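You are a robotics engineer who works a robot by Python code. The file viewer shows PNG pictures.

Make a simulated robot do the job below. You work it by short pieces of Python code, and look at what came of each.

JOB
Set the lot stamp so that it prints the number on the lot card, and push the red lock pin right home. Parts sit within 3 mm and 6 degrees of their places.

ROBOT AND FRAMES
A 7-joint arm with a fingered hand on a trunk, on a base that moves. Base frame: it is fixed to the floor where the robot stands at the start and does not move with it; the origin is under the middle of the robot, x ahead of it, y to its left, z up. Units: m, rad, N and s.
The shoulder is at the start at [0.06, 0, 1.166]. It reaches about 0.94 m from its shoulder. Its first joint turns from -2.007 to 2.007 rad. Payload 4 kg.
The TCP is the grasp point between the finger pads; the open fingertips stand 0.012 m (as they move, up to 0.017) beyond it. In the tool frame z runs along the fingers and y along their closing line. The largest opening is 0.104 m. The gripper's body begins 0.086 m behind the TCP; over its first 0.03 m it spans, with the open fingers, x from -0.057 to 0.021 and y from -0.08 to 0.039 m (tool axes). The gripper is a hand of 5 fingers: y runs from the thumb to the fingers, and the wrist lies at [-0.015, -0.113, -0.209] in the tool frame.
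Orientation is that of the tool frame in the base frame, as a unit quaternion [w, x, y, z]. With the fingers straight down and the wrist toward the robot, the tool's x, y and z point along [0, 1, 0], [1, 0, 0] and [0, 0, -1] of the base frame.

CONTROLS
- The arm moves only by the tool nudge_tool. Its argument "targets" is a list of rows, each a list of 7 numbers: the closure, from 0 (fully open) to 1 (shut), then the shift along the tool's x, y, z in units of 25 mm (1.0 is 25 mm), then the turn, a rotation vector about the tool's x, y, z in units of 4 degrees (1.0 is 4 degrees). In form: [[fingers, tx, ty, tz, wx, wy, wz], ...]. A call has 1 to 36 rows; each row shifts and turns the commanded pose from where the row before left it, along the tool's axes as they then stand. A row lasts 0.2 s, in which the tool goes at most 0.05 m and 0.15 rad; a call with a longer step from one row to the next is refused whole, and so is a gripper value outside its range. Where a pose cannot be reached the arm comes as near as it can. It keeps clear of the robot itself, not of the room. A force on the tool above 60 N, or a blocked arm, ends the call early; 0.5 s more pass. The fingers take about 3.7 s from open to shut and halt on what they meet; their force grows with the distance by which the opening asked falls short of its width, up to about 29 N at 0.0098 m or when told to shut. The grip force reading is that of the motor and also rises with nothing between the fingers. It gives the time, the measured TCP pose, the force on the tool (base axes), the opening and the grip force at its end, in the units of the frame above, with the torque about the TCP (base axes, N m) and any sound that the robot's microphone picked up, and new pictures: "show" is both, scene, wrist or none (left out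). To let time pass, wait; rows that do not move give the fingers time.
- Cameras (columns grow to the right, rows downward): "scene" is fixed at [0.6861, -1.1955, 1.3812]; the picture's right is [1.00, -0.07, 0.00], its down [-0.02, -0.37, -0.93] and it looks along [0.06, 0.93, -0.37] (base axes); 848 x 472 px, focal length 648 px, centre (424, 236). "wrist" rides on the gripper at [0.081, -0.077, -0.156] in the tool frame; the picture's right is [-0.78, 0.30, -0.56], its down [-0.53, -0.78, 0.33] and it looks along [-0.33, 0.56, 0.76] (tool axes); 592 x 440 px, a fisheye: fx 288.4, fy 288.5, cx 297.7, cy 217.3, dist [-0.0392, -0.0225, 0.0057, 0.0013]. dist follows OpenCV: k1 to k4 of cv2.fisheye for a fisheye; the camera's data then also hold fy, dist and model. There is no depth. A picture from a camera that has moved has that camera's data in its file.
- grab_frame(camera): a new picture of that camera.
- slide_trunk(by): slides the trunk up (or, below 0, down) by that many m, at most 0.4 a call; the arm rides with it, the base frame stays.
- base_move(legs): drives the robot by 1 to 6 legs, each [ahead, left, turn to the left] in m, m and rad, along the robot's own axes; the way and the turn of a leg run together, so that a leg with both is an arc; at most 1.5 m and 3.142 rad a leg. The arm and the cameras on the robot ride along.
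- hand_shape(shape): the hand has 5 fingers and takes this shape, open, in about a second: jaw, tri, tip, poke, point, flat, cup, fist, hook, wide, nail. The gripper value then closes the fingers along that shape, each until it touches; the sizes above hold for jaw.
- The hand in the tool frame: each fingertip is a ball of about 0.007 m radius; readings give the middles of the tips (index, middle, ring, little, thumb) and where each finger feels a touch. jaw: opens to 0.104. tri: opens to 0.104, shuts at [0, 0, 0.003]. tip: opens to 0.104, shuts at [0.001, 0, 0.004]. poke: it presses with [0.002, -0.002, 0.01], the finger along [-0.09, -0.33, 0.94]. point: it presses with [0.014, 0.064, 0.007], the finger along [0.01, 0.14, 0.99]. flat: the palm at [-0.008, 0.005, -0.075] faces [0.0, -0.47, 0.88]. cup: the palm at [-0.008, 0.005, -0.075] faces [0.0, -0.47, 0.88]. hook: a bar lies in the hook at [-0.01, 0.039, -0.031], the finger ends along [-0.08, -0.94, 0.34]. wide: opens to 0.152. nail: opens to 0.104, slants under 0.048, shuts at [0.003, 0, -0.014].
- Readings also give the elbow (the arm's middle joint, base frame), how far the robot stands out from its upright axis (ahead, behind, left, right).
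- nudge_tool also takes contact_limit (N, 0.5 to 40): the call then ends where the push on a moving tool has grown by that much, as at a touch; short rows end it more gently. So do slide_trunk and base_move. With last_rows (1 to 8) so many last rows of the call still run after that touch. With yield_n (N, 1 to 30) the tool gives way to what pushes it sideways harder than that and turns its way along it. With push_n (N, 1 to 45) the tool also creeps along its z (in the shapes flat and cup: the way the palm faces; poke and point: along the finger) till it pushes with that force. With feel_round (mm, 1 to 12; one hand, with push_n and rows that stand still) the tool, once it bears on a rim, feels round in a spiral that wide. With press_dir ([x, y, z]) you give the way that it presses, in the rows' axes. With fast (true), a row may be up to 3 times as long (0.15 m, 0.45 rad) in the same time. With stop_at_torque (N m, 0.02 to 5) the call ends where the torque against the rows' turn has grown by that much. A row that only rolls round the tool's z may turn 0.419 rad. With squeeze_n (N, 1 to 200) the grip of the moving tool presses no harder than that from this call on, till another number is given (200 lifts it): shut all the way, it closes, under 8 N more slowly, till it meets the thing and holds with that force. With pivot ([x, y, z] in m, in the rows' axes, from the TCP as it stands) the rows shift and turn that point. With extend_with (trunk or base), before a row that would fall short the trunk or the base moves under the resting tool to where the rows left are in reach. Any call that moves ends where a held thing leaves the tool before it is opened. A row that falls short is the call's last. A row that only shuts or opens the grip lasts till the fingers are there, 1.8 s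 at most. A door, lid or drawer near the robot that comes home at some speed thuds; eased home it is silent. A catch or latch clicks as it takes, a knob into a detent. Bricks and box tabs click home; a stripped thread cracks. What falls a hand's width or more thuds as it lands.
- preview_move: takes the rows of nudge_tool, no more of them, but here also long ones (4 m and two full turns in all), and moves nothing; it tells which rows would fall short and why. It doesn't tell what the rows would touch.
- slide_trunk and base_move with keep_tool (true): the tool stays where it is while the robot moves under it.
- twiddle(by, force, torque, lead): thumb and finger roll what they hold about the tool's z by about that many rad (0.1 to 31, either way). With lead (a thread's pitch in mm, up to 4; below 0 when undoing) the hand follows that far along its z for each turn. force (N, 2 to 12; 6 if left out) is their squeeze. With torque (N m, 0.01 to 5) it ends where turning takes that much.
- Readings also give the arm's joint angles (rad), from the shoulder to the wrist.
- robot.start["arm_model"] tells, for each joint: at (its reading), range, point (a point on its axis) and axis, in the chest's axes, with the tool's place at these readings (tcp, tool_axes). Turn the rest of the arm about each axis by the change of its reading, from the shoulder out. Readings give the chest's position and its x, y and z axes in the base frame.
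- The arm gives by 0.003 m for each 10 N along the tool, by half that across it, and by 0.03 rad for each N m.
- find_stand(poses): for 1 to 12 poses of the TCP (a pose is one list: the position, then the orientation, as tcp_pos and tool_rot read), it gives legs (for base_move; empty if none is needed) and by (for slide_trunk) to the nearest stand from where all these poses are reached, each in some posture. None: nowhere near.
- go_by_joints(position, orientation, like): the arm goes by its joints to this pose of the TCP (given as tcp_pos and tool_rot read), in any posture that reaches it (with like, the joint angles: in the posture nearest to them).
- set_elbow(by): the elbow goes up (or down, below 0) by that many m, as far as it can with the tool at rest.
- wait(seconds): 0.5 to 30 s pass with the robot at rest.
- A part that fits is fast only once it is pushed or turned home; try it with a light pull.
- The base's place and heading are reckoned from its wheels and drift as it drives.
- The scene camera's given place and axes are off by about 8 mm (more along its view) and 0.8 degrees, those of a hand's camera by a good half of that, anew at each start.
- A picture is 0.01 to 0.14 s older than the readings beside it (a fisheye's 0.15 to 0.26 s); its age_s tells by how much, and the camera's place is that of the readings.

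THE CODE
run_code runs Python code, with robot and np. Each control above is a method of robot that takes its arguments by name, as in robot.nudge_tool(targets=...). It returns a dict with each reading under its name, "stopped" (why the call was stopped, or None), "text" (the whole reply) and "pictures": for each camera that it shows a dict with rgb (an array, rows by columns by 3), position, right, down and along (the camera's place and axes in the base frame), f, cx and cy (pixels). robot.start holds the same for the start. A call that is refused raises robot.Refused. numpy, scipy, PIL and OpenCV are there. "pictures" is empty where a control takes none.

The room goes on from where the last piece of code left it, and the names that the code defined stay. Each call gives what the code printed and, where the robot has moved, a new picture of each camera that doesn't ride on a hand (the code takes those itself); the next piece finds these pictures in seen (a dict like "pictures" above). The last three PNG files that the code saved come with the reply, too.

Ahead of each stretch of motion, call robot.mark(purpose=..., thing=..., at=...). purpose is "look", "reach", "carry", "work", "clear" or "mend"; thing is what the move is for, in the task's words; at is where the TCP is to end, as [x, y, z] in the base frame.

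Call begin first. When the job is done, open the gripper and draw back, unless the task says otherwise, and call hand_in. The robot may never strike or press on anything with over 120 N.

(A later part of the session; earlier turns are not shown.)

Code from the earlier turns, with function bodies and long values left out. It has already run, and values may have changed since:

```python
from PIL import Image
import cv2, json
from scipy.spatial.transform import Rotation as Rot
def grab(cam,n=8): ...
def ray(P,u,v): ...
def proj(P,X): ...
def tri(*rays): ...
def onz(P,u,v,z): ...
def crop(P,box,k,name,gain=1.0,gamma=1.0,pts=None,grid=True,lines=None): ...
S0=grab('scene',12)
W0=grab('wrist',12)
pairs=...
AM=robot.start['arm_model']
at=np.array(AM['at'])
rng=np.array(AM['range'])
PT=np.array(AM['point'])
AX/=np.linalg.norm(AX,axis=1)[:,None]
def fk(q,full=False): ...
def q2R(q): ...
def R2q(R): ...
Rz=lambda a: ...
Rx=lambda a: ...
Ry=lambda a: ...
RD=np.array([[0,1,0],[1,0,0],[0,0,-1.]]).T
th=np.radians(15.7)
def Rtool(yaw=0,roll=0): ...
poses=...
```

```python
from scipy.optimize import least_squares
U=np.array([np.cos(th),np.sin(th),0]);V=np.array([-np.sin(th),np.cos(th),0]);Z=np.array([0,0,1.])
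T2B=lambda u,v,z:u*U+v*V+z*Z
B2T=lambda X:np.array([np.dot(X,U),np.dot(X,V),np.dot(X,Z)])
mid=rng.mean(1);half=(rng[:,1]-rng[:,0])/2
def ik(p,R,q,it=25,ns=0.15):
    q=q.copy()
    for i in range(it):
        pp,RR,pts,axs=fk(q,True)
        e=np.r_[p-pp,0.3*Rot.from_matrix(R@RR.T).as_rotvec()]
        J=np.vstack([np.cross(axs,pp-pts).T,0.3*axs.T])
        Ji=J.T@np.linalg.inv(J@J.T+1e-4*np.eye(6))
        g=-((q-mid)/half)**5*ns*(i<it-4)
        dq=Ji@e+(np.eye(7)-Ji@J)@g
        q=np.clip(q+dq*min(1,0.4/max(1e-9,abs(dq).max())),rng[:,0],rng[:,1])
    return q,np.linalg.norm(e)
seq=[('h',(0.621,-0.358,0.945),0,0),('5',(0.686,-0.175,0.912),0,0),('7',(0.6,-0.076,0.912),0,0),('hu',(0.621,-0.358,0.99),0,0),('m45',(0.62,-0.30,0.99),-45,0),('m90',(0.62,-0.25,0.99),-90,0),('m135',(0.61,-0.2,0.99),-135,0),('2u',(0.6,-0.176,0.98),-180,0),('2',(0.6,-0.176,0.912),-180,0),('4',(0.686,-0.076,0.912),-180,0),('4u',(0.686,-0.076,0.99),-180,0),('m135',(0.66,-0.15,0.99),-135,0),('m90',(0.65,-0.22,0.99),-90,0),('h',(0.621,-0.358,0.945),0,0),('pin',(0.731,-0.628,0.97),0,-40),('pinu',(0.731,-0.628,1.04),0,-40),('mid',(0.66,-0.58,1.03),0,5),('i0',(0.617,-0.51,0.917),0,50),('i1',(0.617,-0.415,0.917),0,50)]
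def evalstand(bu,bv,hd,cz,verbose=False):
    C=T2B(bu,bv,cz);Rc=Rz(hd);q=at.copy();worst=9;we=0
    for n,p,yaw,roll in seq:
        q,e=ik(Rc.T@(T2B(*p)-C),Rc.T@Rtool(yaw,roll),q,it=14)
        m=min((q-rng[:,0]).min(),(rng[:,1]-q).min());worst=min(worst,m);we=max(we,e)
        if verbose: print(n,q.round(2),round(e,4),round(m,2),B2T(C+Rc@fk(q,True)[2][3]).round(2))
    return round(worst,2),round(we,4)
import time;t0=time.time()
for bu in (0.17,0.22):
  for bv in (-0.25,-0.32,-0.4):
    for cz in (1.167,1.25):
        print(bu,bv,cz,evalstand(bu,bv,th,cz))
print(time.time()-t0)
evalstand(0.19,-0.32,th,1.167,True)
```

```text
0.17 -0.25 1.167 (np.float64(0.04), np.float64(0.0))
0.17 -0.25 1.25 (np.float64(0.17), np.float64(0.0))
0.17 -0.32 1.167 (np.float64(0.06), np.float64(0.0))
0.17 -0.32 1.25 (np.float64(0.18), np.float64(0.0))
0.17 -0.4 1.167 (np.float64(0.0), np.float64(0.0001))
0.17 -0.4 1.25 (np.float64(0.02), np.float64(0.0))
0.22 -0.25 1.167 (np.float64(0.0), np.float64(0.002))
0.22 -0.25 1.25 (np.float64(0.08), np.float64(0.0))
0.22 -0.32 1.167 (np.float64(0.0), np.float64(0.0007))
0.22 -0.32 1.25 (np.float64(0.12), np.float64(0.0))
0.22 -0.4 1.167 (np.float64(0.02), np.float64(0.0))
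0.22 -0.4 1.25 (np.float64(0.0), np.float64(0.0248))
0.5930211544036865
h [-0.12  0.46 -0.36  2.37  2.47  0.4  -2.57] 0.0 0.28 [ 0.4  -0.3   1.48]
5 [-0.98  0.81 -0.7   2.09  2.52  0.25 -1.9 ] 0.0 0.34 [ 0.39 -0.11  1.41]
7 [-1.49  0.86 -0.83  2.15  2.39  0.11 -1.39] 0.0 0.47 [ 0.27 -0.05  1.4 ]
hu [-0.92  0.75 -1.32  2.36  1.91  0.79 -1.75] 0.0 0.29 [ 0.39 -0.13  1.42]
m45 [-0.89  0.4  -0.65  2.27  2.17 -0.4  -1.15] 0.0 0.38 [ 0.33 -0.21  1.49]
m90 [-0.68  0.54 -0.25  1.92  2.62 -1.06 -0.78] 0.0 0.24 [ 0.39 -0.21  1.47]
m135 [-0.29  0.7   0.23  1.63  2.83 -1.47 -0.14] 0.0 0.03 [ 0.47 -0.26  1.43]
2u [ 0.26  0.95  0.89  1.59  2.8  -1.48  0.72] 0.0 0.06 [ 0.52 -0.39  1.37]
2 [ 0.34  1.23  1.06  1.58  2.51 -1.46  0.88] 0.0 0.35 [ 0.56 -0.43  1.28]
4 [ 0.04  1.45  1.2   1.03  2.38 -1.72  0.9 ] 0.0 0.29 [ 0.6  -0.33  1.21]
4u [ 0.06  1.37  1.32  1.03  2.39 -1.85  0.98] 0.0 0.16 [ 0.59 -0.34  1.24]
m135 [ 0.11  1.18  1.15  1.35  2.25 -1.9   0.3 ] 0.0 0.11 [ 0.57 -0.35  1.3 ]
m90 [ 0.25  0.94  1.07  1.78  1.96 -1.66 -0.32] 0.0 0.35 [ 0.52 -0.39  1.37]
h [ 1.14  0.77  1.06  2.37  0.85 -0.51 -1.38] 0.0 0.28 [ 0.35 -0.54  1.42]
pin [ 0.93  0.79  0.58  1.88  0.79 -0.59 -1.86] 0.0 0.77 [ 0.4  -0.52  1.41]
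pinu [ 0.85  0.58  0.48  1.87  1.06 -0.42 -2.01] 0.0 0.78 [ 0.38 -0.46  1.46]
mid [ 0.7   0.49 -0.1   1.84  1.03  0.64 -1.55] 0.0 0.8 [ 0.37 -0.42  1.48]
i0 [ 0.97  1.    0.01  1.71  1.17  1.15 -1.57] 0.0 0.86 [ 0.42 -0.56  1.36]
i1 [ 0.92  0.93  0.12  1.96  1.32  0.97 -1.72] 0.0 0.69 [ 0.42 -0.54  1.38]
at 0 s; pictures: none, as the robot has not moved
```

```python
seq=[(n,p,-y,r) for n,p,y,r in seq]
for bu in (0.15,0.18,0.21):
  for bv in (-0.25,-0.3,-0.35,-0.4):
    print(bu,bv,[(cz,*map(float,evalstand(bu,bv,th,cz))) for cz in (1.12,1.167,1.25,1.32)])
evalstand(0.18,-0.32,th,1.167,True)
evalstand(0.18,-0.32,th,1.25,True)
# chest and base outline
for p in [(130,170),(90,216),(40,221)]:
    o,d=ray(S0,*p);print(p,(o+d*(0-o[1])/d[1]).round(3),(o+d*(-0.12-o[1])/d[1]).round(3))
for p in [(45,262),(94,298),(110,350),(93,402)]: print(onz(W0,*p,0.2).round(3),onz(W0,*p,0.3).round(3))
for p in [(43,207),(265,276),(12,193),(301,284)]: print('legs',B2T(onz(W0,*p,0.0)).round(3))
```

```text
0.15 -0.25 [(1.12, 0.0, 0.8157), (1.167, 0.0, 0.8447), (1.25, 0.02, 0.0), (1.32, 0.0, 0.029)]
0.15 -0.3 [(1.12, 0.0, 0.8024), (1.167, 0.17, 0.0), (1.25, 0.01, 0.0), (1.32, 0.0, 0.0159)]
0.15 -0.35 [(1.12, 0.0, 0.7886), (1.167, 0.12, 0.0), (1.25, 0.01, 0.0), (1.32, 0.0, 0.0224)]
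0.15 -0.4 [(1.12, 0.0, 0.7743), (1.167, 0.05, 0.0), (1.25, 0.02, 0.0), (1.32, 0.0, 0.0993)]
0.18 -0.25 [(1.12, 0.07, 0.0), (1.167, 0.06, 0.0), (1.25, 0.0, 0.0), (1.32, 0.0, 0.0465)]
0.18 -0.3 [(1.12, 0.0, 0.0208), (1.167, 0.08, 0.0), (1.25, 0.01, 0.0), (1.32, 0.0, 0.0348)]
0.18 -0.35 [(1.12, 0.0, 0.7895), (1.167, 0.0, 0.0223), (1.25, 0.0, 0.0), (1.32, 0.0, 0.024)]
0.18 -0.4 [(1.12, 0.0, 0.7736), (1.167, 0.0, 0.0014), (1.25, 0.0, 0.0011), (1.32, 0.0, 0.0376)]
0.21 -0.25 [(1.12, 0.06, 0.0), (1.167, 0.05, 0.0), (1.25, 0.0, 0.0076), (1.32, 0.0, 0.0638)]
0.21 -0.3 [(1.12, 0.0, 0.0212), (1.167, 0.07, 0.0), (1.25, 0.0, 0.0052), (1.32, 0.0, 0.053)]
0.21 -0.35 [(1.12, 0.0, 0.0016), (1.167, 0.09, 0.0), (1.25, 0.0, 0.0), (1.32, 0.0, 0.0286)]
0.21 -0.4 [(1.12, 0.03, 0.0), (1.167, 0.0, 0.0066), (1.25, 0.0, 0.0177), (1.32, 0.0, 0.0582)]
h [-0.15  0.48 -0.37  2.34  2.43  0.39 -2.52] 0.0 0.31 [ 0.4  -0.3   1.48]
5 [-0.95  0.81 -0.68  2.06  2.5   0.23 -1.89] 0.0 0.37 [ 0.39 -0.11  1.41]
7 [-1.45  0.86 -0.82  2.13  2.38  0.1  -1.4 ] 0.0 0.49 [ 0.27 -0.06  1.4 ]
hu [-0.9   0.75 -1.29  2.33  1.91  0.77 -1.73] 0.0 0.32 [ 0.39 -0.13  1.42]
m45 [-0.73  0.73 -1.15  2.19  1.63  1.14 -2.2 ] 0.0 0.46 [ 0.41 -0.16  1.43]
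m90 [-0.58  0.73 -0.89  1.93  1.24  1.34 -2.51] 0.0 0.49 [ 0.43 -0.19  1.43]
m135 [-0.5   0.73 -0.53  1.69  0.79  1.43 -2.73] 0.0 0.27 [ 0.44 -0.21  1.43]
2u [-0.35  0.75 -0.03  1.55  0.21  1.47 -2.92] 0.0 0.08 [ 0.46 -0.24  1.42]
2 [-0.14  0.91  0.26  1.54  0.01  1.32 -2.78] 0.0 0.22 [ 0.51 -0.28  1.38]
4 [-0.23  1.2   0.44  0.97 -0.11  1.59 -2.59] 0.0 0.41 [ 0.56 -0.25  1.29]
4u [-0.17  1.1   0.59  0.98 -0.17  1.72 -2.5 ] 0.0 0.29 [ 0.55 -0.27  1.33]
m135 [ 0.22  0.89  0.65  1.46  0.08  1.24 -2.09] 0.0 0.77 [ 0.5  -0.38  1.39]
m90 [ 0.54  0.69  0.66  1.83  0.35  0.77 -1.83] 0.0 0.82 [ 0.43 -0.43  1.44]
h [ 1.14  0.81  1.07  2.34  0.9  -0.53 -1.43] 0.0 0.31 [ 0.35 -0.55  1.41]
pin [ 0.93  0.82  0.6   1.85  0.82 -0.6  -1.9 ] 0.0 0.81 [ 0.39 -0.52  1.41]
pinu [ 0.85  0.6   0.5   1.84  1.1  -0.44 -2.07] 0.0 0.81 [ 0.37 -0.47  1.46]
mid [ 0.79  0.5   0.04  1.82  0.94  0.59 -1.48] 0.0 0.81 [ 0.36 -0.44  1.47]
i0 [ 1.04  1.01  0.13  1.69  1.09  1.08 -1.51] 0.0 0.92 [ 0.39 -0.57  1.35]
i1 [ 1.    0.95  0.24  1.94  1.26  0.89 -1.67] 0.0 0.71 [ 0.39 -0.56  1.37]
h [-0.17  0.82 -0.38  2.29  2.67  0.65 -2.67] 0.0 0.19 [ 0.49 -0.28  1.49]
5 [-1.    1.13 -0.72  1.99  2.66  0.42 -1.84] 0.0 0.2 [ 0.41 -0.05  1.4 ]
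7 [-1.5   1.21 -0.84  2.06  2.54  0.3  -1.31] 0.0 0.32 [0.26 0.01 1.37]
hu [-0.89  1.32 -1.25  2.32  2.31  1.15 -1.69] 0.0 0.33 [ 0.45 -0.06  1.34]
m45 [-0.78  1.27 -1.22  2.18  2.05  1.5  -2.27] 0.0 0.47 [ 0.48 -0.08  1.35]
m90 [-0.71  1.18 -1.1   1.92  1.63  1.59 -2.69] 0.0 0.31 [ 0.48 -0.11  1.38]
m135 [-0.68  1.04 -0.8   1.68  1.1   1.49 -2.96] 0.0 0.04 [ 0.47 -0.13  1.43]
2u [-0.4   0.93 -0.11  1.54  0.28  1.32 -2.99] 0.0 0.01 [ 0.5  -0.21  1.46]
2 [-0.17  1.1   0.22  1.48  0.01  1.19 -2.81] 0.0 0.19 [ 0.55 -0.27  1.41]
4 [-0.26  1.36  0.41  0.9  -0.12  1.5  -2.63] 0.0 0.37 [ 0.57 -0.23  1.32]
4u [-0.18  1.23  0.56  0.97 -0.21  1.6  -2.54] 0.0 0.41 [ 0.56 -0.26  1.37]
m135 [ 0.21  1.05  0.63  1.45  0.01  1.1  -2.12] 0.0 0.88 [ 0.54 -0.38  1.42]
m90 [ 0.54  0.91  0.66  1.82  0.24  0.6  -1.86] 0.0 0.83 [ 0.48 -0.46  1.46]
h [ 1.1   1.18  0.95  2.29  0.58 -0.75 -1.39] 0.0 0.36 [ 0.39 -0.61  1.38]
pin [ 0.92  1.05  0.59  1.8   0.59 -0.72 -1.77] 0.0 0.85 [ 0.42 -0.56  1.43]
pinu [ 0.88  0.83  0.54  1.84  0.77 -0.59 -1.83] 0.0 0.81 [ 0.4  -0.52  1.49]
mid [ 1.01  0.71  0.31  1.84  0.99  0.37 -1.68] 0.0 0.82 [ 0.36 -0.51  1.52]
i0 [ 1.15  1.25  0.27  1.58  0.97  0.94 -1.55] 0.0 0.8 [ 0.38 -0.62  1.36]
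i1 [ 1.14  1.24  0.4   1.82  1.13  0.71 -1.75] 0.0 0.81 [ 0.38 -0.62  1.36]
(130, 170) [0.218 0.    1.046] [ 0.265 -0.12   1.08 ]
(90, 216) [0.129 0.    0.957] [ 0.185 -0.12   1.   ]
(40, 221) [0.036 0.    0.949] [ 0.101 -0.12   0.993]
[0.241 0.137 0.2  ] [0.243 0.101 0.3  ]
[ 0.253 -0.107  0.2  ] [ 0.253 -0.121  0.3  ]
[ 0.114 -0.238  0.2  ] [ 0.127 -0.24   0.3  ]
[-0.124 -0.243  0.2  ] [-0.089 -0.244  0.3  ]
legs [0.515 0.242 0.   ]
legs [ 0.535 -0.936  0.   ]
legs [0.512 0.472 0.   ]
legs [ 0.537 -1.156  0.   ]
at 0 s; pictures: none, as the robot has not moved
```

```python
tgt=T2B(0.16,-0.33,0)[:2]
Vm=np.array([[np.sin(th)/th,-(1-np.cos(th))/th],[(1-np.cos(th))/th,np.sin(th)/th]])
al=np.linalg.solve(Vm,tgt);print(tgt,al)
robot.mark(purpose='reach',thing='figure 5 in the rack',at=[float(x) for x in T2B(0.494,-0.665,1.118)])
r=robot.base_move(legs=[[float(al[0]),float(al[1]),float(th)]]);print(r['text'])
r=robot.hand_shape(shape='tip');print(r['text'])
last=r
VIEWS={}
def snap(name,n=8):
    w=grab('wrist',n);s=grab('scene',n)
    VIEWS[name]=dict(w=w,s=s,r={k:v for k,v in last.items() if k!='pictures'})
    return w,s
W1,S1=snap('v1')
crop(W1,(0,0,592,440),2,'a.png',gain=1.3,gamma=0.8)
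```

```text
[ 0.24332883 -0.2743922 ] [ 0.20421036 -0.30601123]
t: 2.2
tcp_pos: [0.6482, -0.5052, 1.116]
tool_rot: [-0.002, 0.607, 0.795, 0.0]
ft_force: [0.0, -1.1, 0.2]
wrist_torque: [0.01, 0.04, -0.01]
opening: 0.1037
grasp_force: 0.1
shape: jaw
fingertips: [[0.0058, 0.0582, 0.0022], [-0.011, 0.0595, 0.004], [-0.028, 0.0584, 0.0], [-0.0423, 0.0565, -0.0188], [0.0004, -0.0585, 0.0023]]
joint angles: [1.145, 0.236, 0.005, 1.871, 0.773, 0.897, -1.597]
elbow: [0.3467, -0.3195, 1.5035]
trunk travel left (down, up): [-0.746, 0.244]
robot x, y, heading: [0.2343, -0.2682, 0.261]
stands out: [0.411, 0.276, 0.276, 0.398]
chest position: [0.2393, -0.2716, 1.1659]
chest axes: [[0.9651, 0.2618, -0.0021], [-0.2618, 0.9651, 0.0023], [0.0026, -0.0016, 1.0]]
t: 3.1
tcp_pos: [0.6454, -0.5051, 1.1162]
tool_rot: [-0.001, 0.607, 0.795, 0.0]
ft_force: [0.2, 0.5, 0.8]
wrist_torque: [-0.01, 0.02, -0.01]
opening: 0.1033
grasp_force: 0.0
shape: tip
fingertips: [[0.0011, 0.0575, 0.0032], [-0.0095, -0.0036, -0.0425], [-0.0246, -0.007, -0.0493], [-0.0362, -0.0085, -0.0554], [0.0004, -0.0585, 0.0023]]
joint angles: [1.147, 0.239, 0.005, 1.869, 0.773, 0.897, -1.599]
elbow: [0.3491, -0.315, 1.5053]
trunk travel left (down, up): [-0.746, 0.244]
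robot x, y, heading: [0.2343, -0.2682, 0.261]
stands out: [0.4, 0.276, 0.276, 0.397]
chest position: [0.2367, -0.2705, 1.1663]
chest axes: [[0.9651, 0.2618, -0.0005], [-0.2618, 0.9651, 0.0004], [0.0006, -0.0002, 1.0]]
at 3 s; pictures: scene, a.png
```

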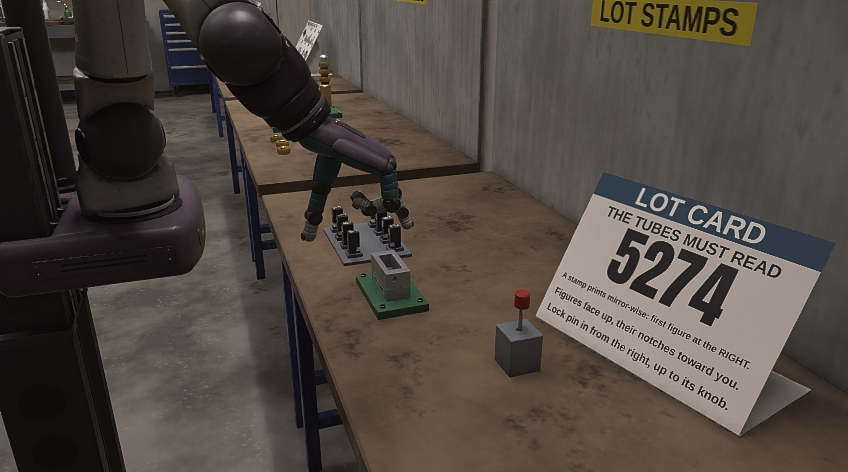

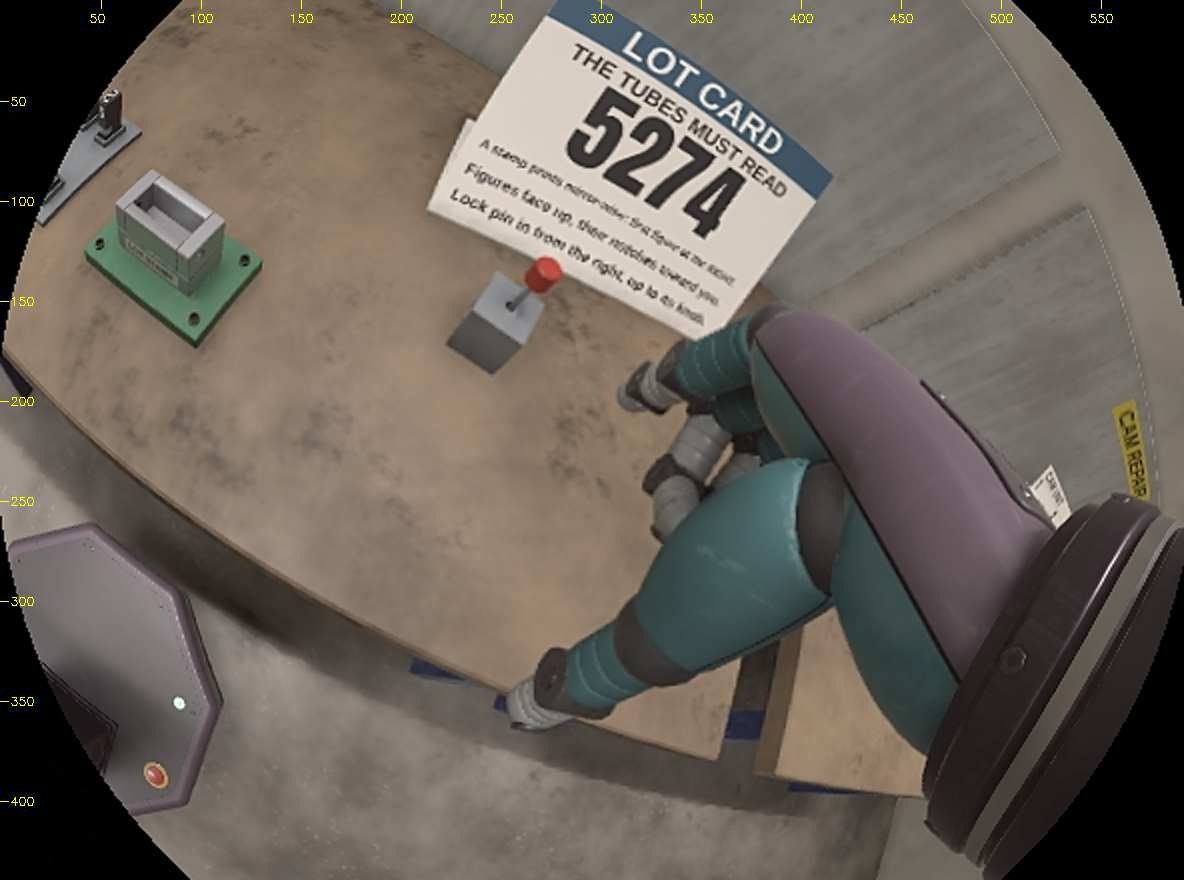

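```python
from scipy.spatial.transform import Slerp
from scipy.interpolate import PchipInterpolator
CL=0.0
def cur(): return np.array(last['tcp_pos']),q2R(last['tool_rot'])
def mkrows(poses,cls,start=None):
    p,R=start if start is not None else cur();rows=[]
    for (p2,R2),c in zip(poses,cls):
        t=R.T@(p2-p)/0.025;w=np.degrees(Rot.from_matrix(R.T@R2).as_rotvec())/4
        rows.append([float(c),*map(float,t),*map(float,w)]);p,R=p2,R2
    return rows
def ease(n):
    s=np.arange(1,n+1)/n;return 0.75*(3*s**2-2*s**3)+0.25*s
def line(p2,R2,n,cl=None,lin=False):
    p,R=cur();cl=CL if cl is None else cl
    s=np.arange(1,n+1)/n if lin else ease(n)
    w=Rot.from_matrix(R2@R.T).as_rotvec()
    return mkrows([(p+(p2-p)*x,Rot.from_rotvec(w*x).as_matrix()@R) for x in s],CL+(cl-CL)*np.arange(1,n+1)/n)
LOG=[]
def brief(r):
    p=np.array(r['tcp_pos']);R=q2R(r['tool_rot'])
    e=np.degrees(Rot.from_matrix(Rz(-th)@R@RD.T).as_rotvec())
    print('t',r['t'],'uvz',B2T(p).round(4),'rot',e.round(2),'F',B2T(np.array(r['ft_force'])).round(1),'T',r['wrist_torque'],'open',r['opening'],'gf',r['grasp_force'],'stop',r['stopped'])
    print('   q',r['joint angles'],'tips',r['fingertips'][0],r['fingertips'][4],'chest',r['chest position'])
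    known={'t','tcp_pos','tool_rot','ft_force','wrist_torque','opening','grasp_force','shape','fingertips','joint angles','elbow','trunk travel left (down, up)','robot x, y, heading','stands out','chest position','chest axes'}
    for l in r['text'].split('\n'):
        if l.split(':')[0] not in known: print('   >',l)
def run(rows,quiet=False,**kw):
    global last,CL
    last=robot.nudge_tool(targets=rows,**kw);CL=rows[-1][0];LOG.append({k:v for k,v in last.items() if k!='pictures'})
    if not quiet: brief(last)
    return last
def mark(purpose,thing,p): robot.mark(purpose=purpose,thing=thing,at=[float(x) for x in p])
mark('reach','figure 5 in the rack',T2B(0.686,-0.175,0.912))
rows=line(T2B(0.575,-0.51,1.02),Rtool(),8,0.3)
print(robot.preview_move(targets=rows)['text'])
run(rows)
W,S=snap('v2')
crop(W,(0,0,592,440),2,'a.png',gain=1.3,gamma=0.8)
c=proj(W,T2B(0.621,-0.358,0.905))[0].astype(int);print(c)
crop(W,(max(c[0]-80,0),c[1]-80,c[0]+80,c[1]+80),7,'b.png',gain=1.3,gamma=0.8)
```

```text
every row is in reach
fingertips at the last pose, as now bent (base frame): [[0.747, -0.319, 1.018], [0.69, -0.345, 1.064], [0.69, -0.362, 1.071], [0.692, -0.373, 1.076], [0.635, -0.351, 1.019]]
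t 5.3 uvz [ 0.5759 -0.511   1.019 ] rot [ 0.02  0.16 -0.01] F [0.3 0.6 0. ] T [-0.02, 0.02, -0.01] open 0.0682 gf 0.1 stop None
   q [0.901, 0.295, 0.255, 2.175, 1.114, 0.354, -1.686] tips [0.0005, 0.0426, 0.0039] [0.0004, -0.0442, 0.0027] chest [0.2369, -0.2701, 1.1663]
   > joints allow a turn about the tool's z of: [0.349, -3.316]
[129 173]
at 5 s; pictures: scene, a.png, b.png
```

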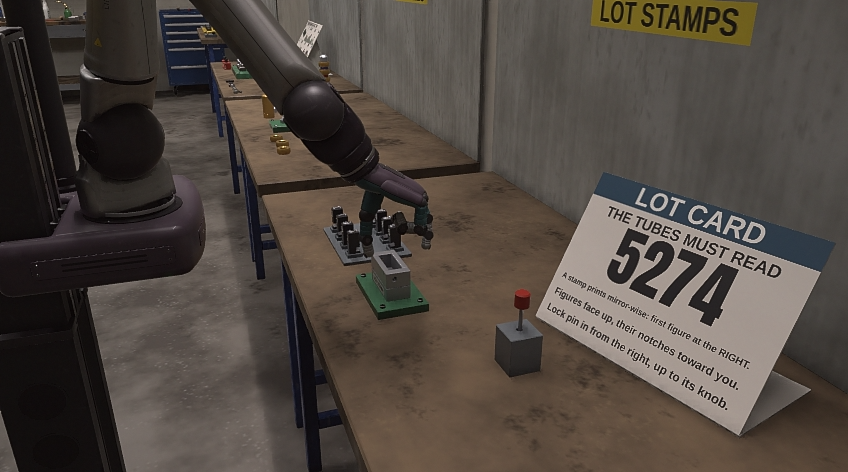

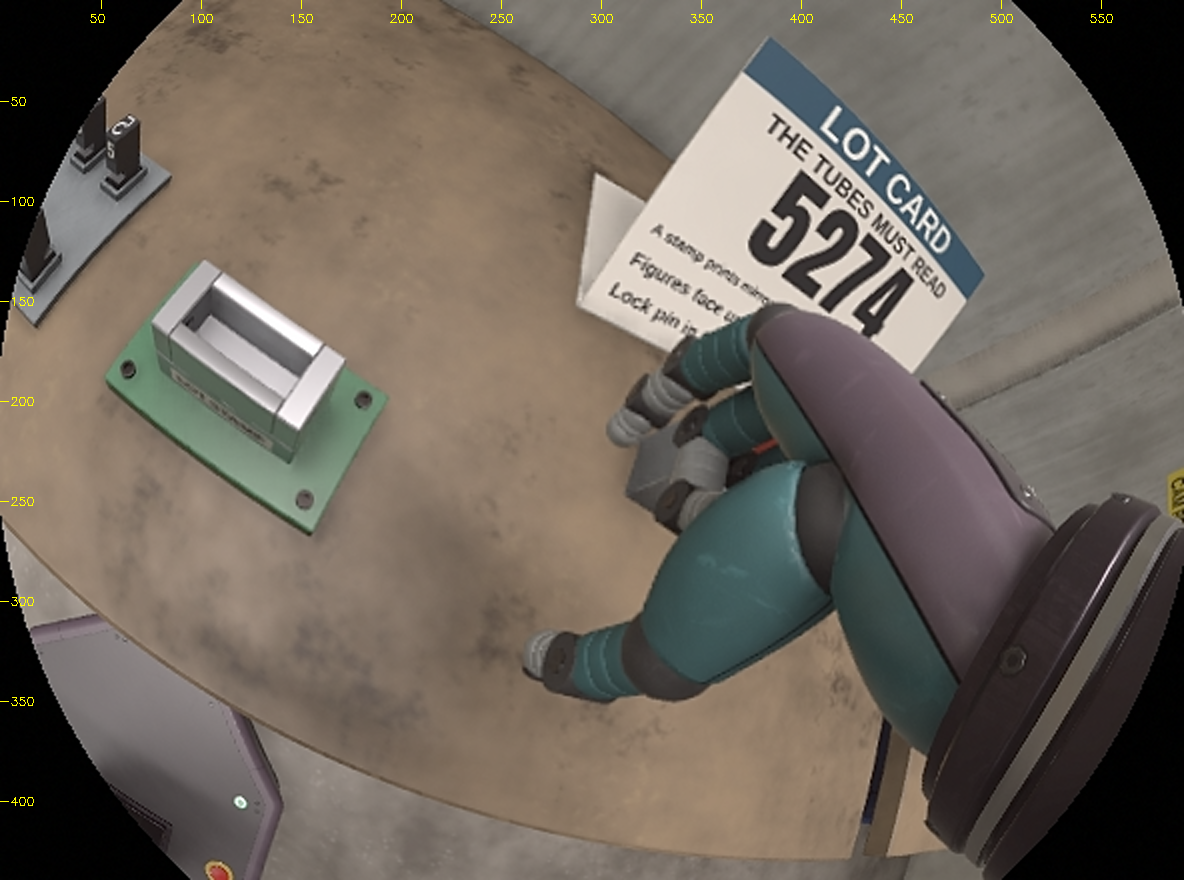

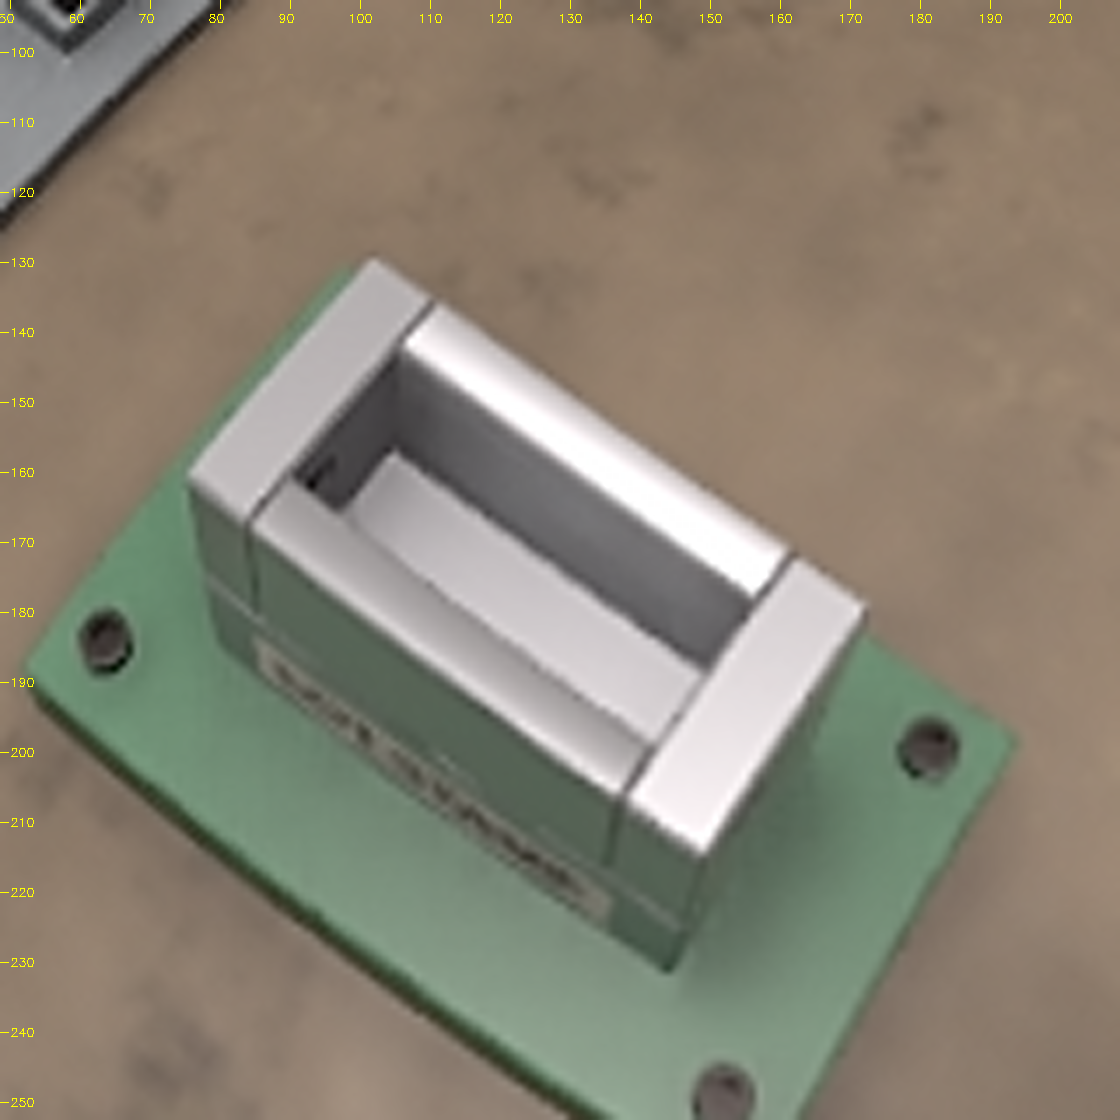

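```python
run(line(T2B(0.62,-0.39,0.985),Rtool(),6,0.5))
W,S=snap('v3')
crop(W,(0,0,592,440),2,'a.png',gain=1.3,gamma=0.8)
c=proj(W,T2B(0.621,-0.358,0.905))[0].astype(int);print(c)
crop(W,(c[0]-90,c[1]-80,c[0]+90,c[1]+90),7,'b.png',gain=1.2,gamma=0.8)
```

```text
t 7.9 uvz [ 0.6177 -0.3886  0.9865] rot [-0.02 -0.16 -0.01] F [1.  0.6 0.4] T [-0.01, -0.01, 0.0] open 0.0513 gf 0.0 stop None
   q [0.387, 0.347, 0.141, 2.251, 2.194, 0.145, -2.438] tips [0.0002, 0.0334, 0.0041] [0.0, -0.0347, 0.0028] chest [0.2375, -0.2692, 1.1653]
   > joints allow a turn about the tool's z of: [6.109, 0.0]
[218 266]
at 8 s; pictures: scene, a.png, b.png
```

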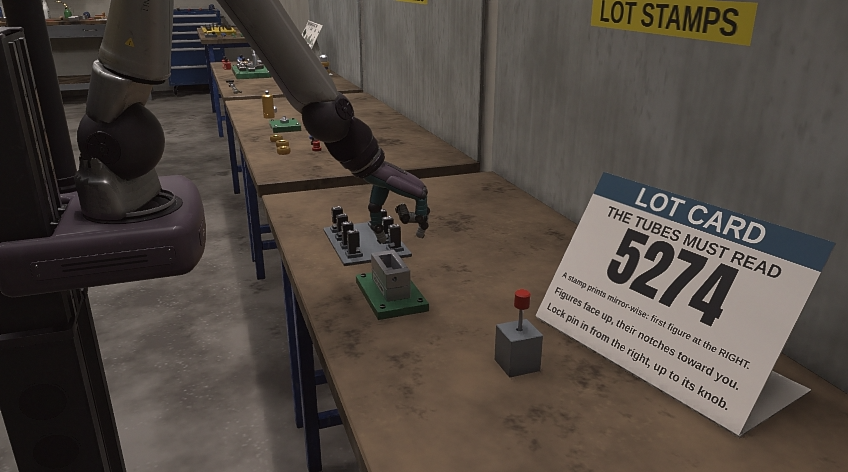

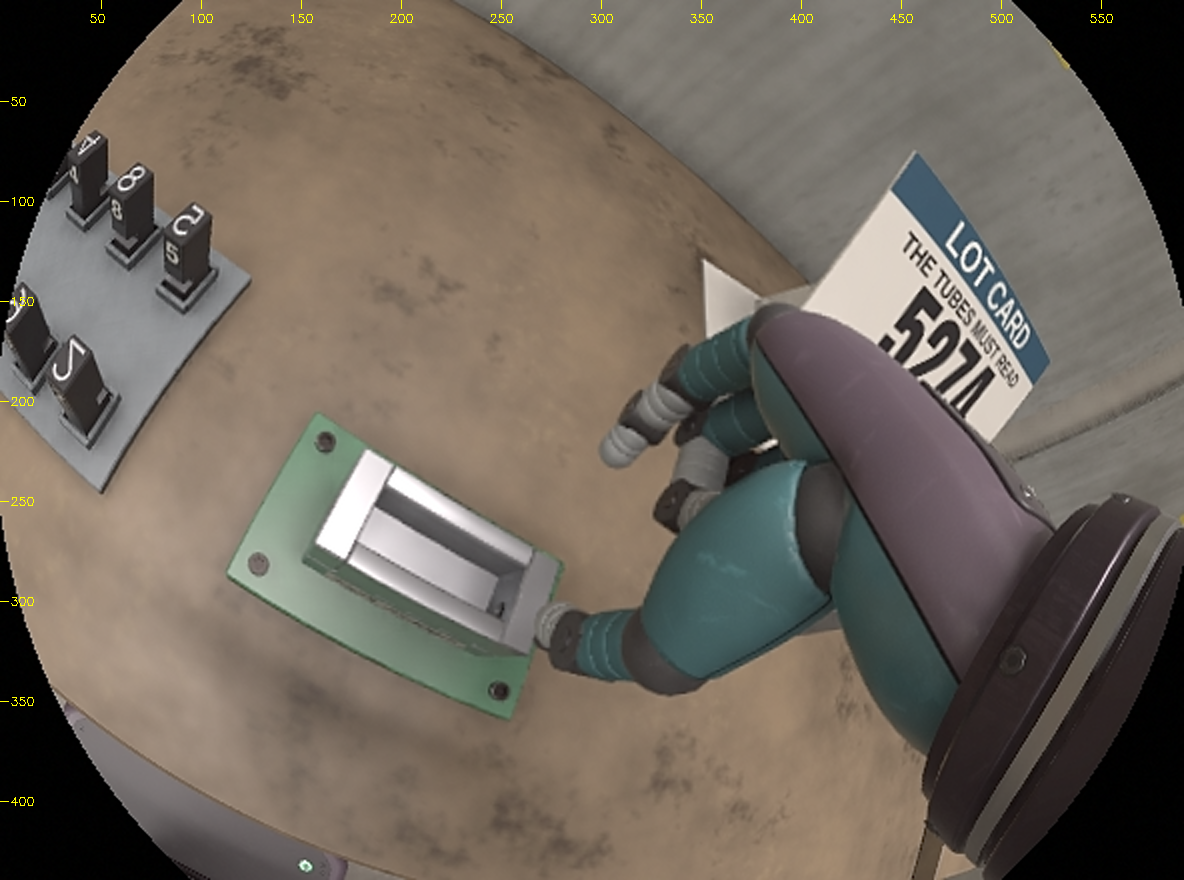

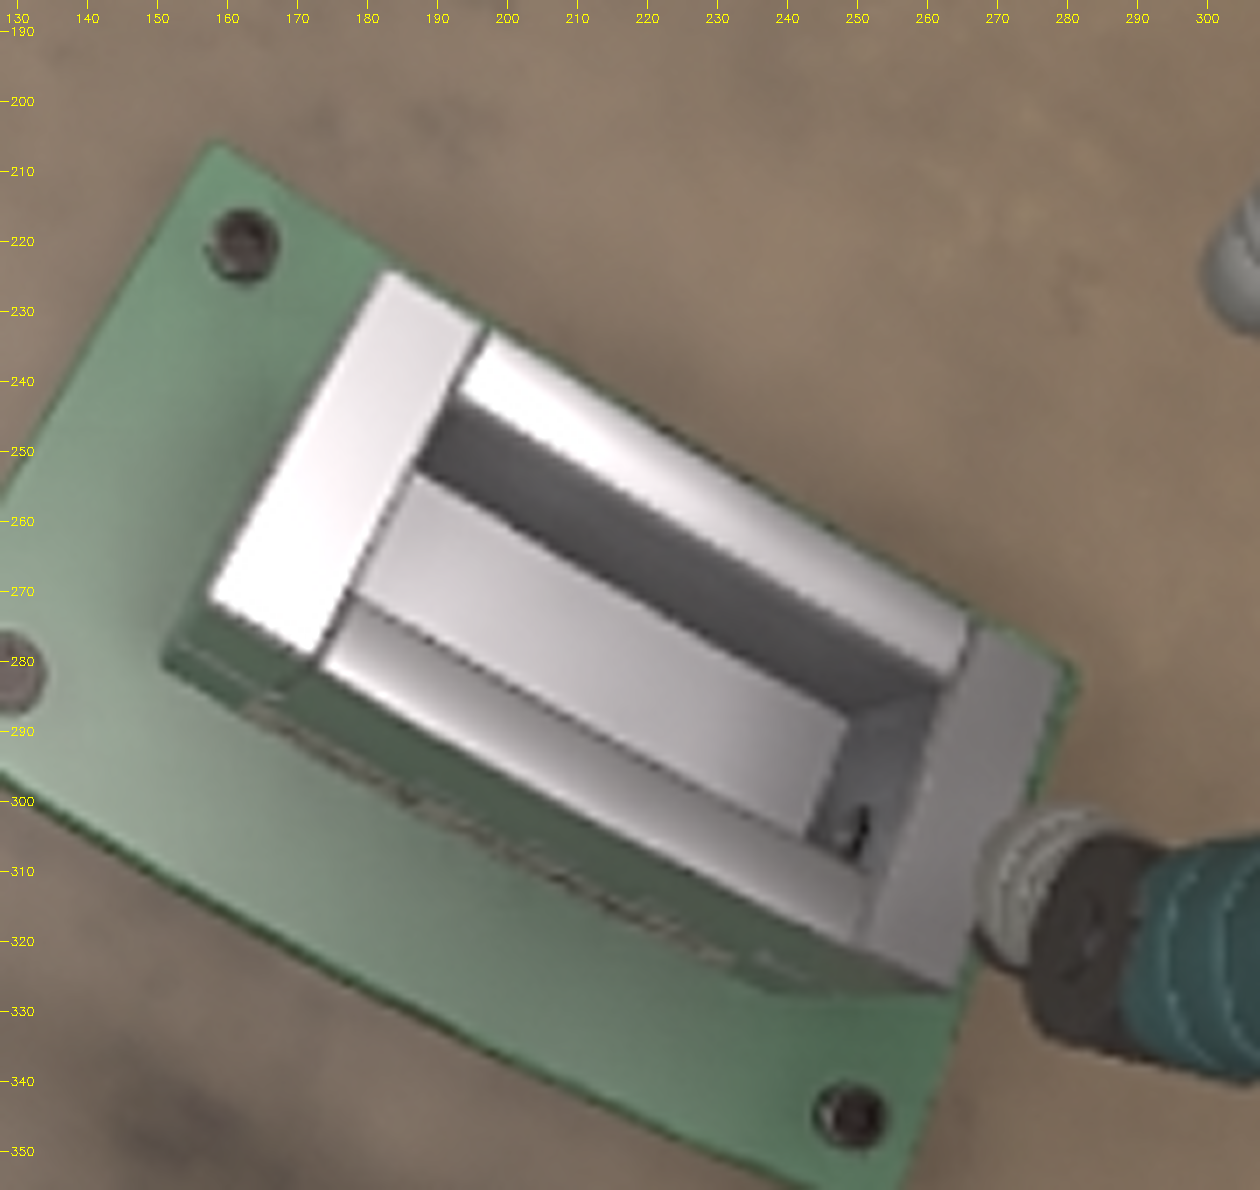

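```python
VIEWS['v0']=dict(w=W0,s=S0,r={k:v for k,v in robot.start.items() if k!='pictures'})
def camR(P): return np.array([P['right'],P['down'],P['along']]).T
for k in ['v0','v1','v2','v3']:
    r=VIEWS[k]['r'];P=VIEWS[k]['w'];R=q2R(r['tool_rot']);p=np.array(r['tcp_pos'])
    pf,Rf=fk(np.array(r['joint angles']));Rc=np.array(r['chest axes']).T
    print(k,(R.T@(P['position']-p)).round(4),np.degrees(Rot.from_matrix(R.T@camR(P)).as_rotvec()).round(2),'tcp-fk',(p-Rc@pf).round(4),np.degrees(Rot.from_matrix((Rc@Rf).T@camR(P)).as_rotvec()).round(2))
crop(VIEWS['v3']['w'],(0,55,135,255),7,'a.png',gain=1.5,gamma=0.7)
crop(VIEWS['v1']['w'],(35,75,140,180),10,'b.png',gain=1.3,gamma=0.8)
```

```text
v0 [ 0.0809 -0.0781 -0.1554] [-38.44  38.63 143.73] tcp-fk [ 2.0000e-03 -8.0000e-04  1.1655e+00] [-38.41  38.57 143.68]
v1 [ 0.0818 -0.0774 -0.1565] [-38.81  38.5  143.79] tcp-fk [ 0.2378 -0.2702  1.1645] [-38.64  38.54 143.78]
v2 [ 0.0814 -0.0766 -0.1557] [-38.55  38.37 143.65] tcp-fk [ 0.2379 -0.2712  1.1648] [-38.6   38.36 143.55]
v3 [ 0.0809 -0.0777 -0.1549] [-38.74  38.63 143.64] tcp-fk [ 0.2361 -0.2696  1.1645] [-38.49  38.47 143.64]
at 8 s; pictures: a.png, b.png
```

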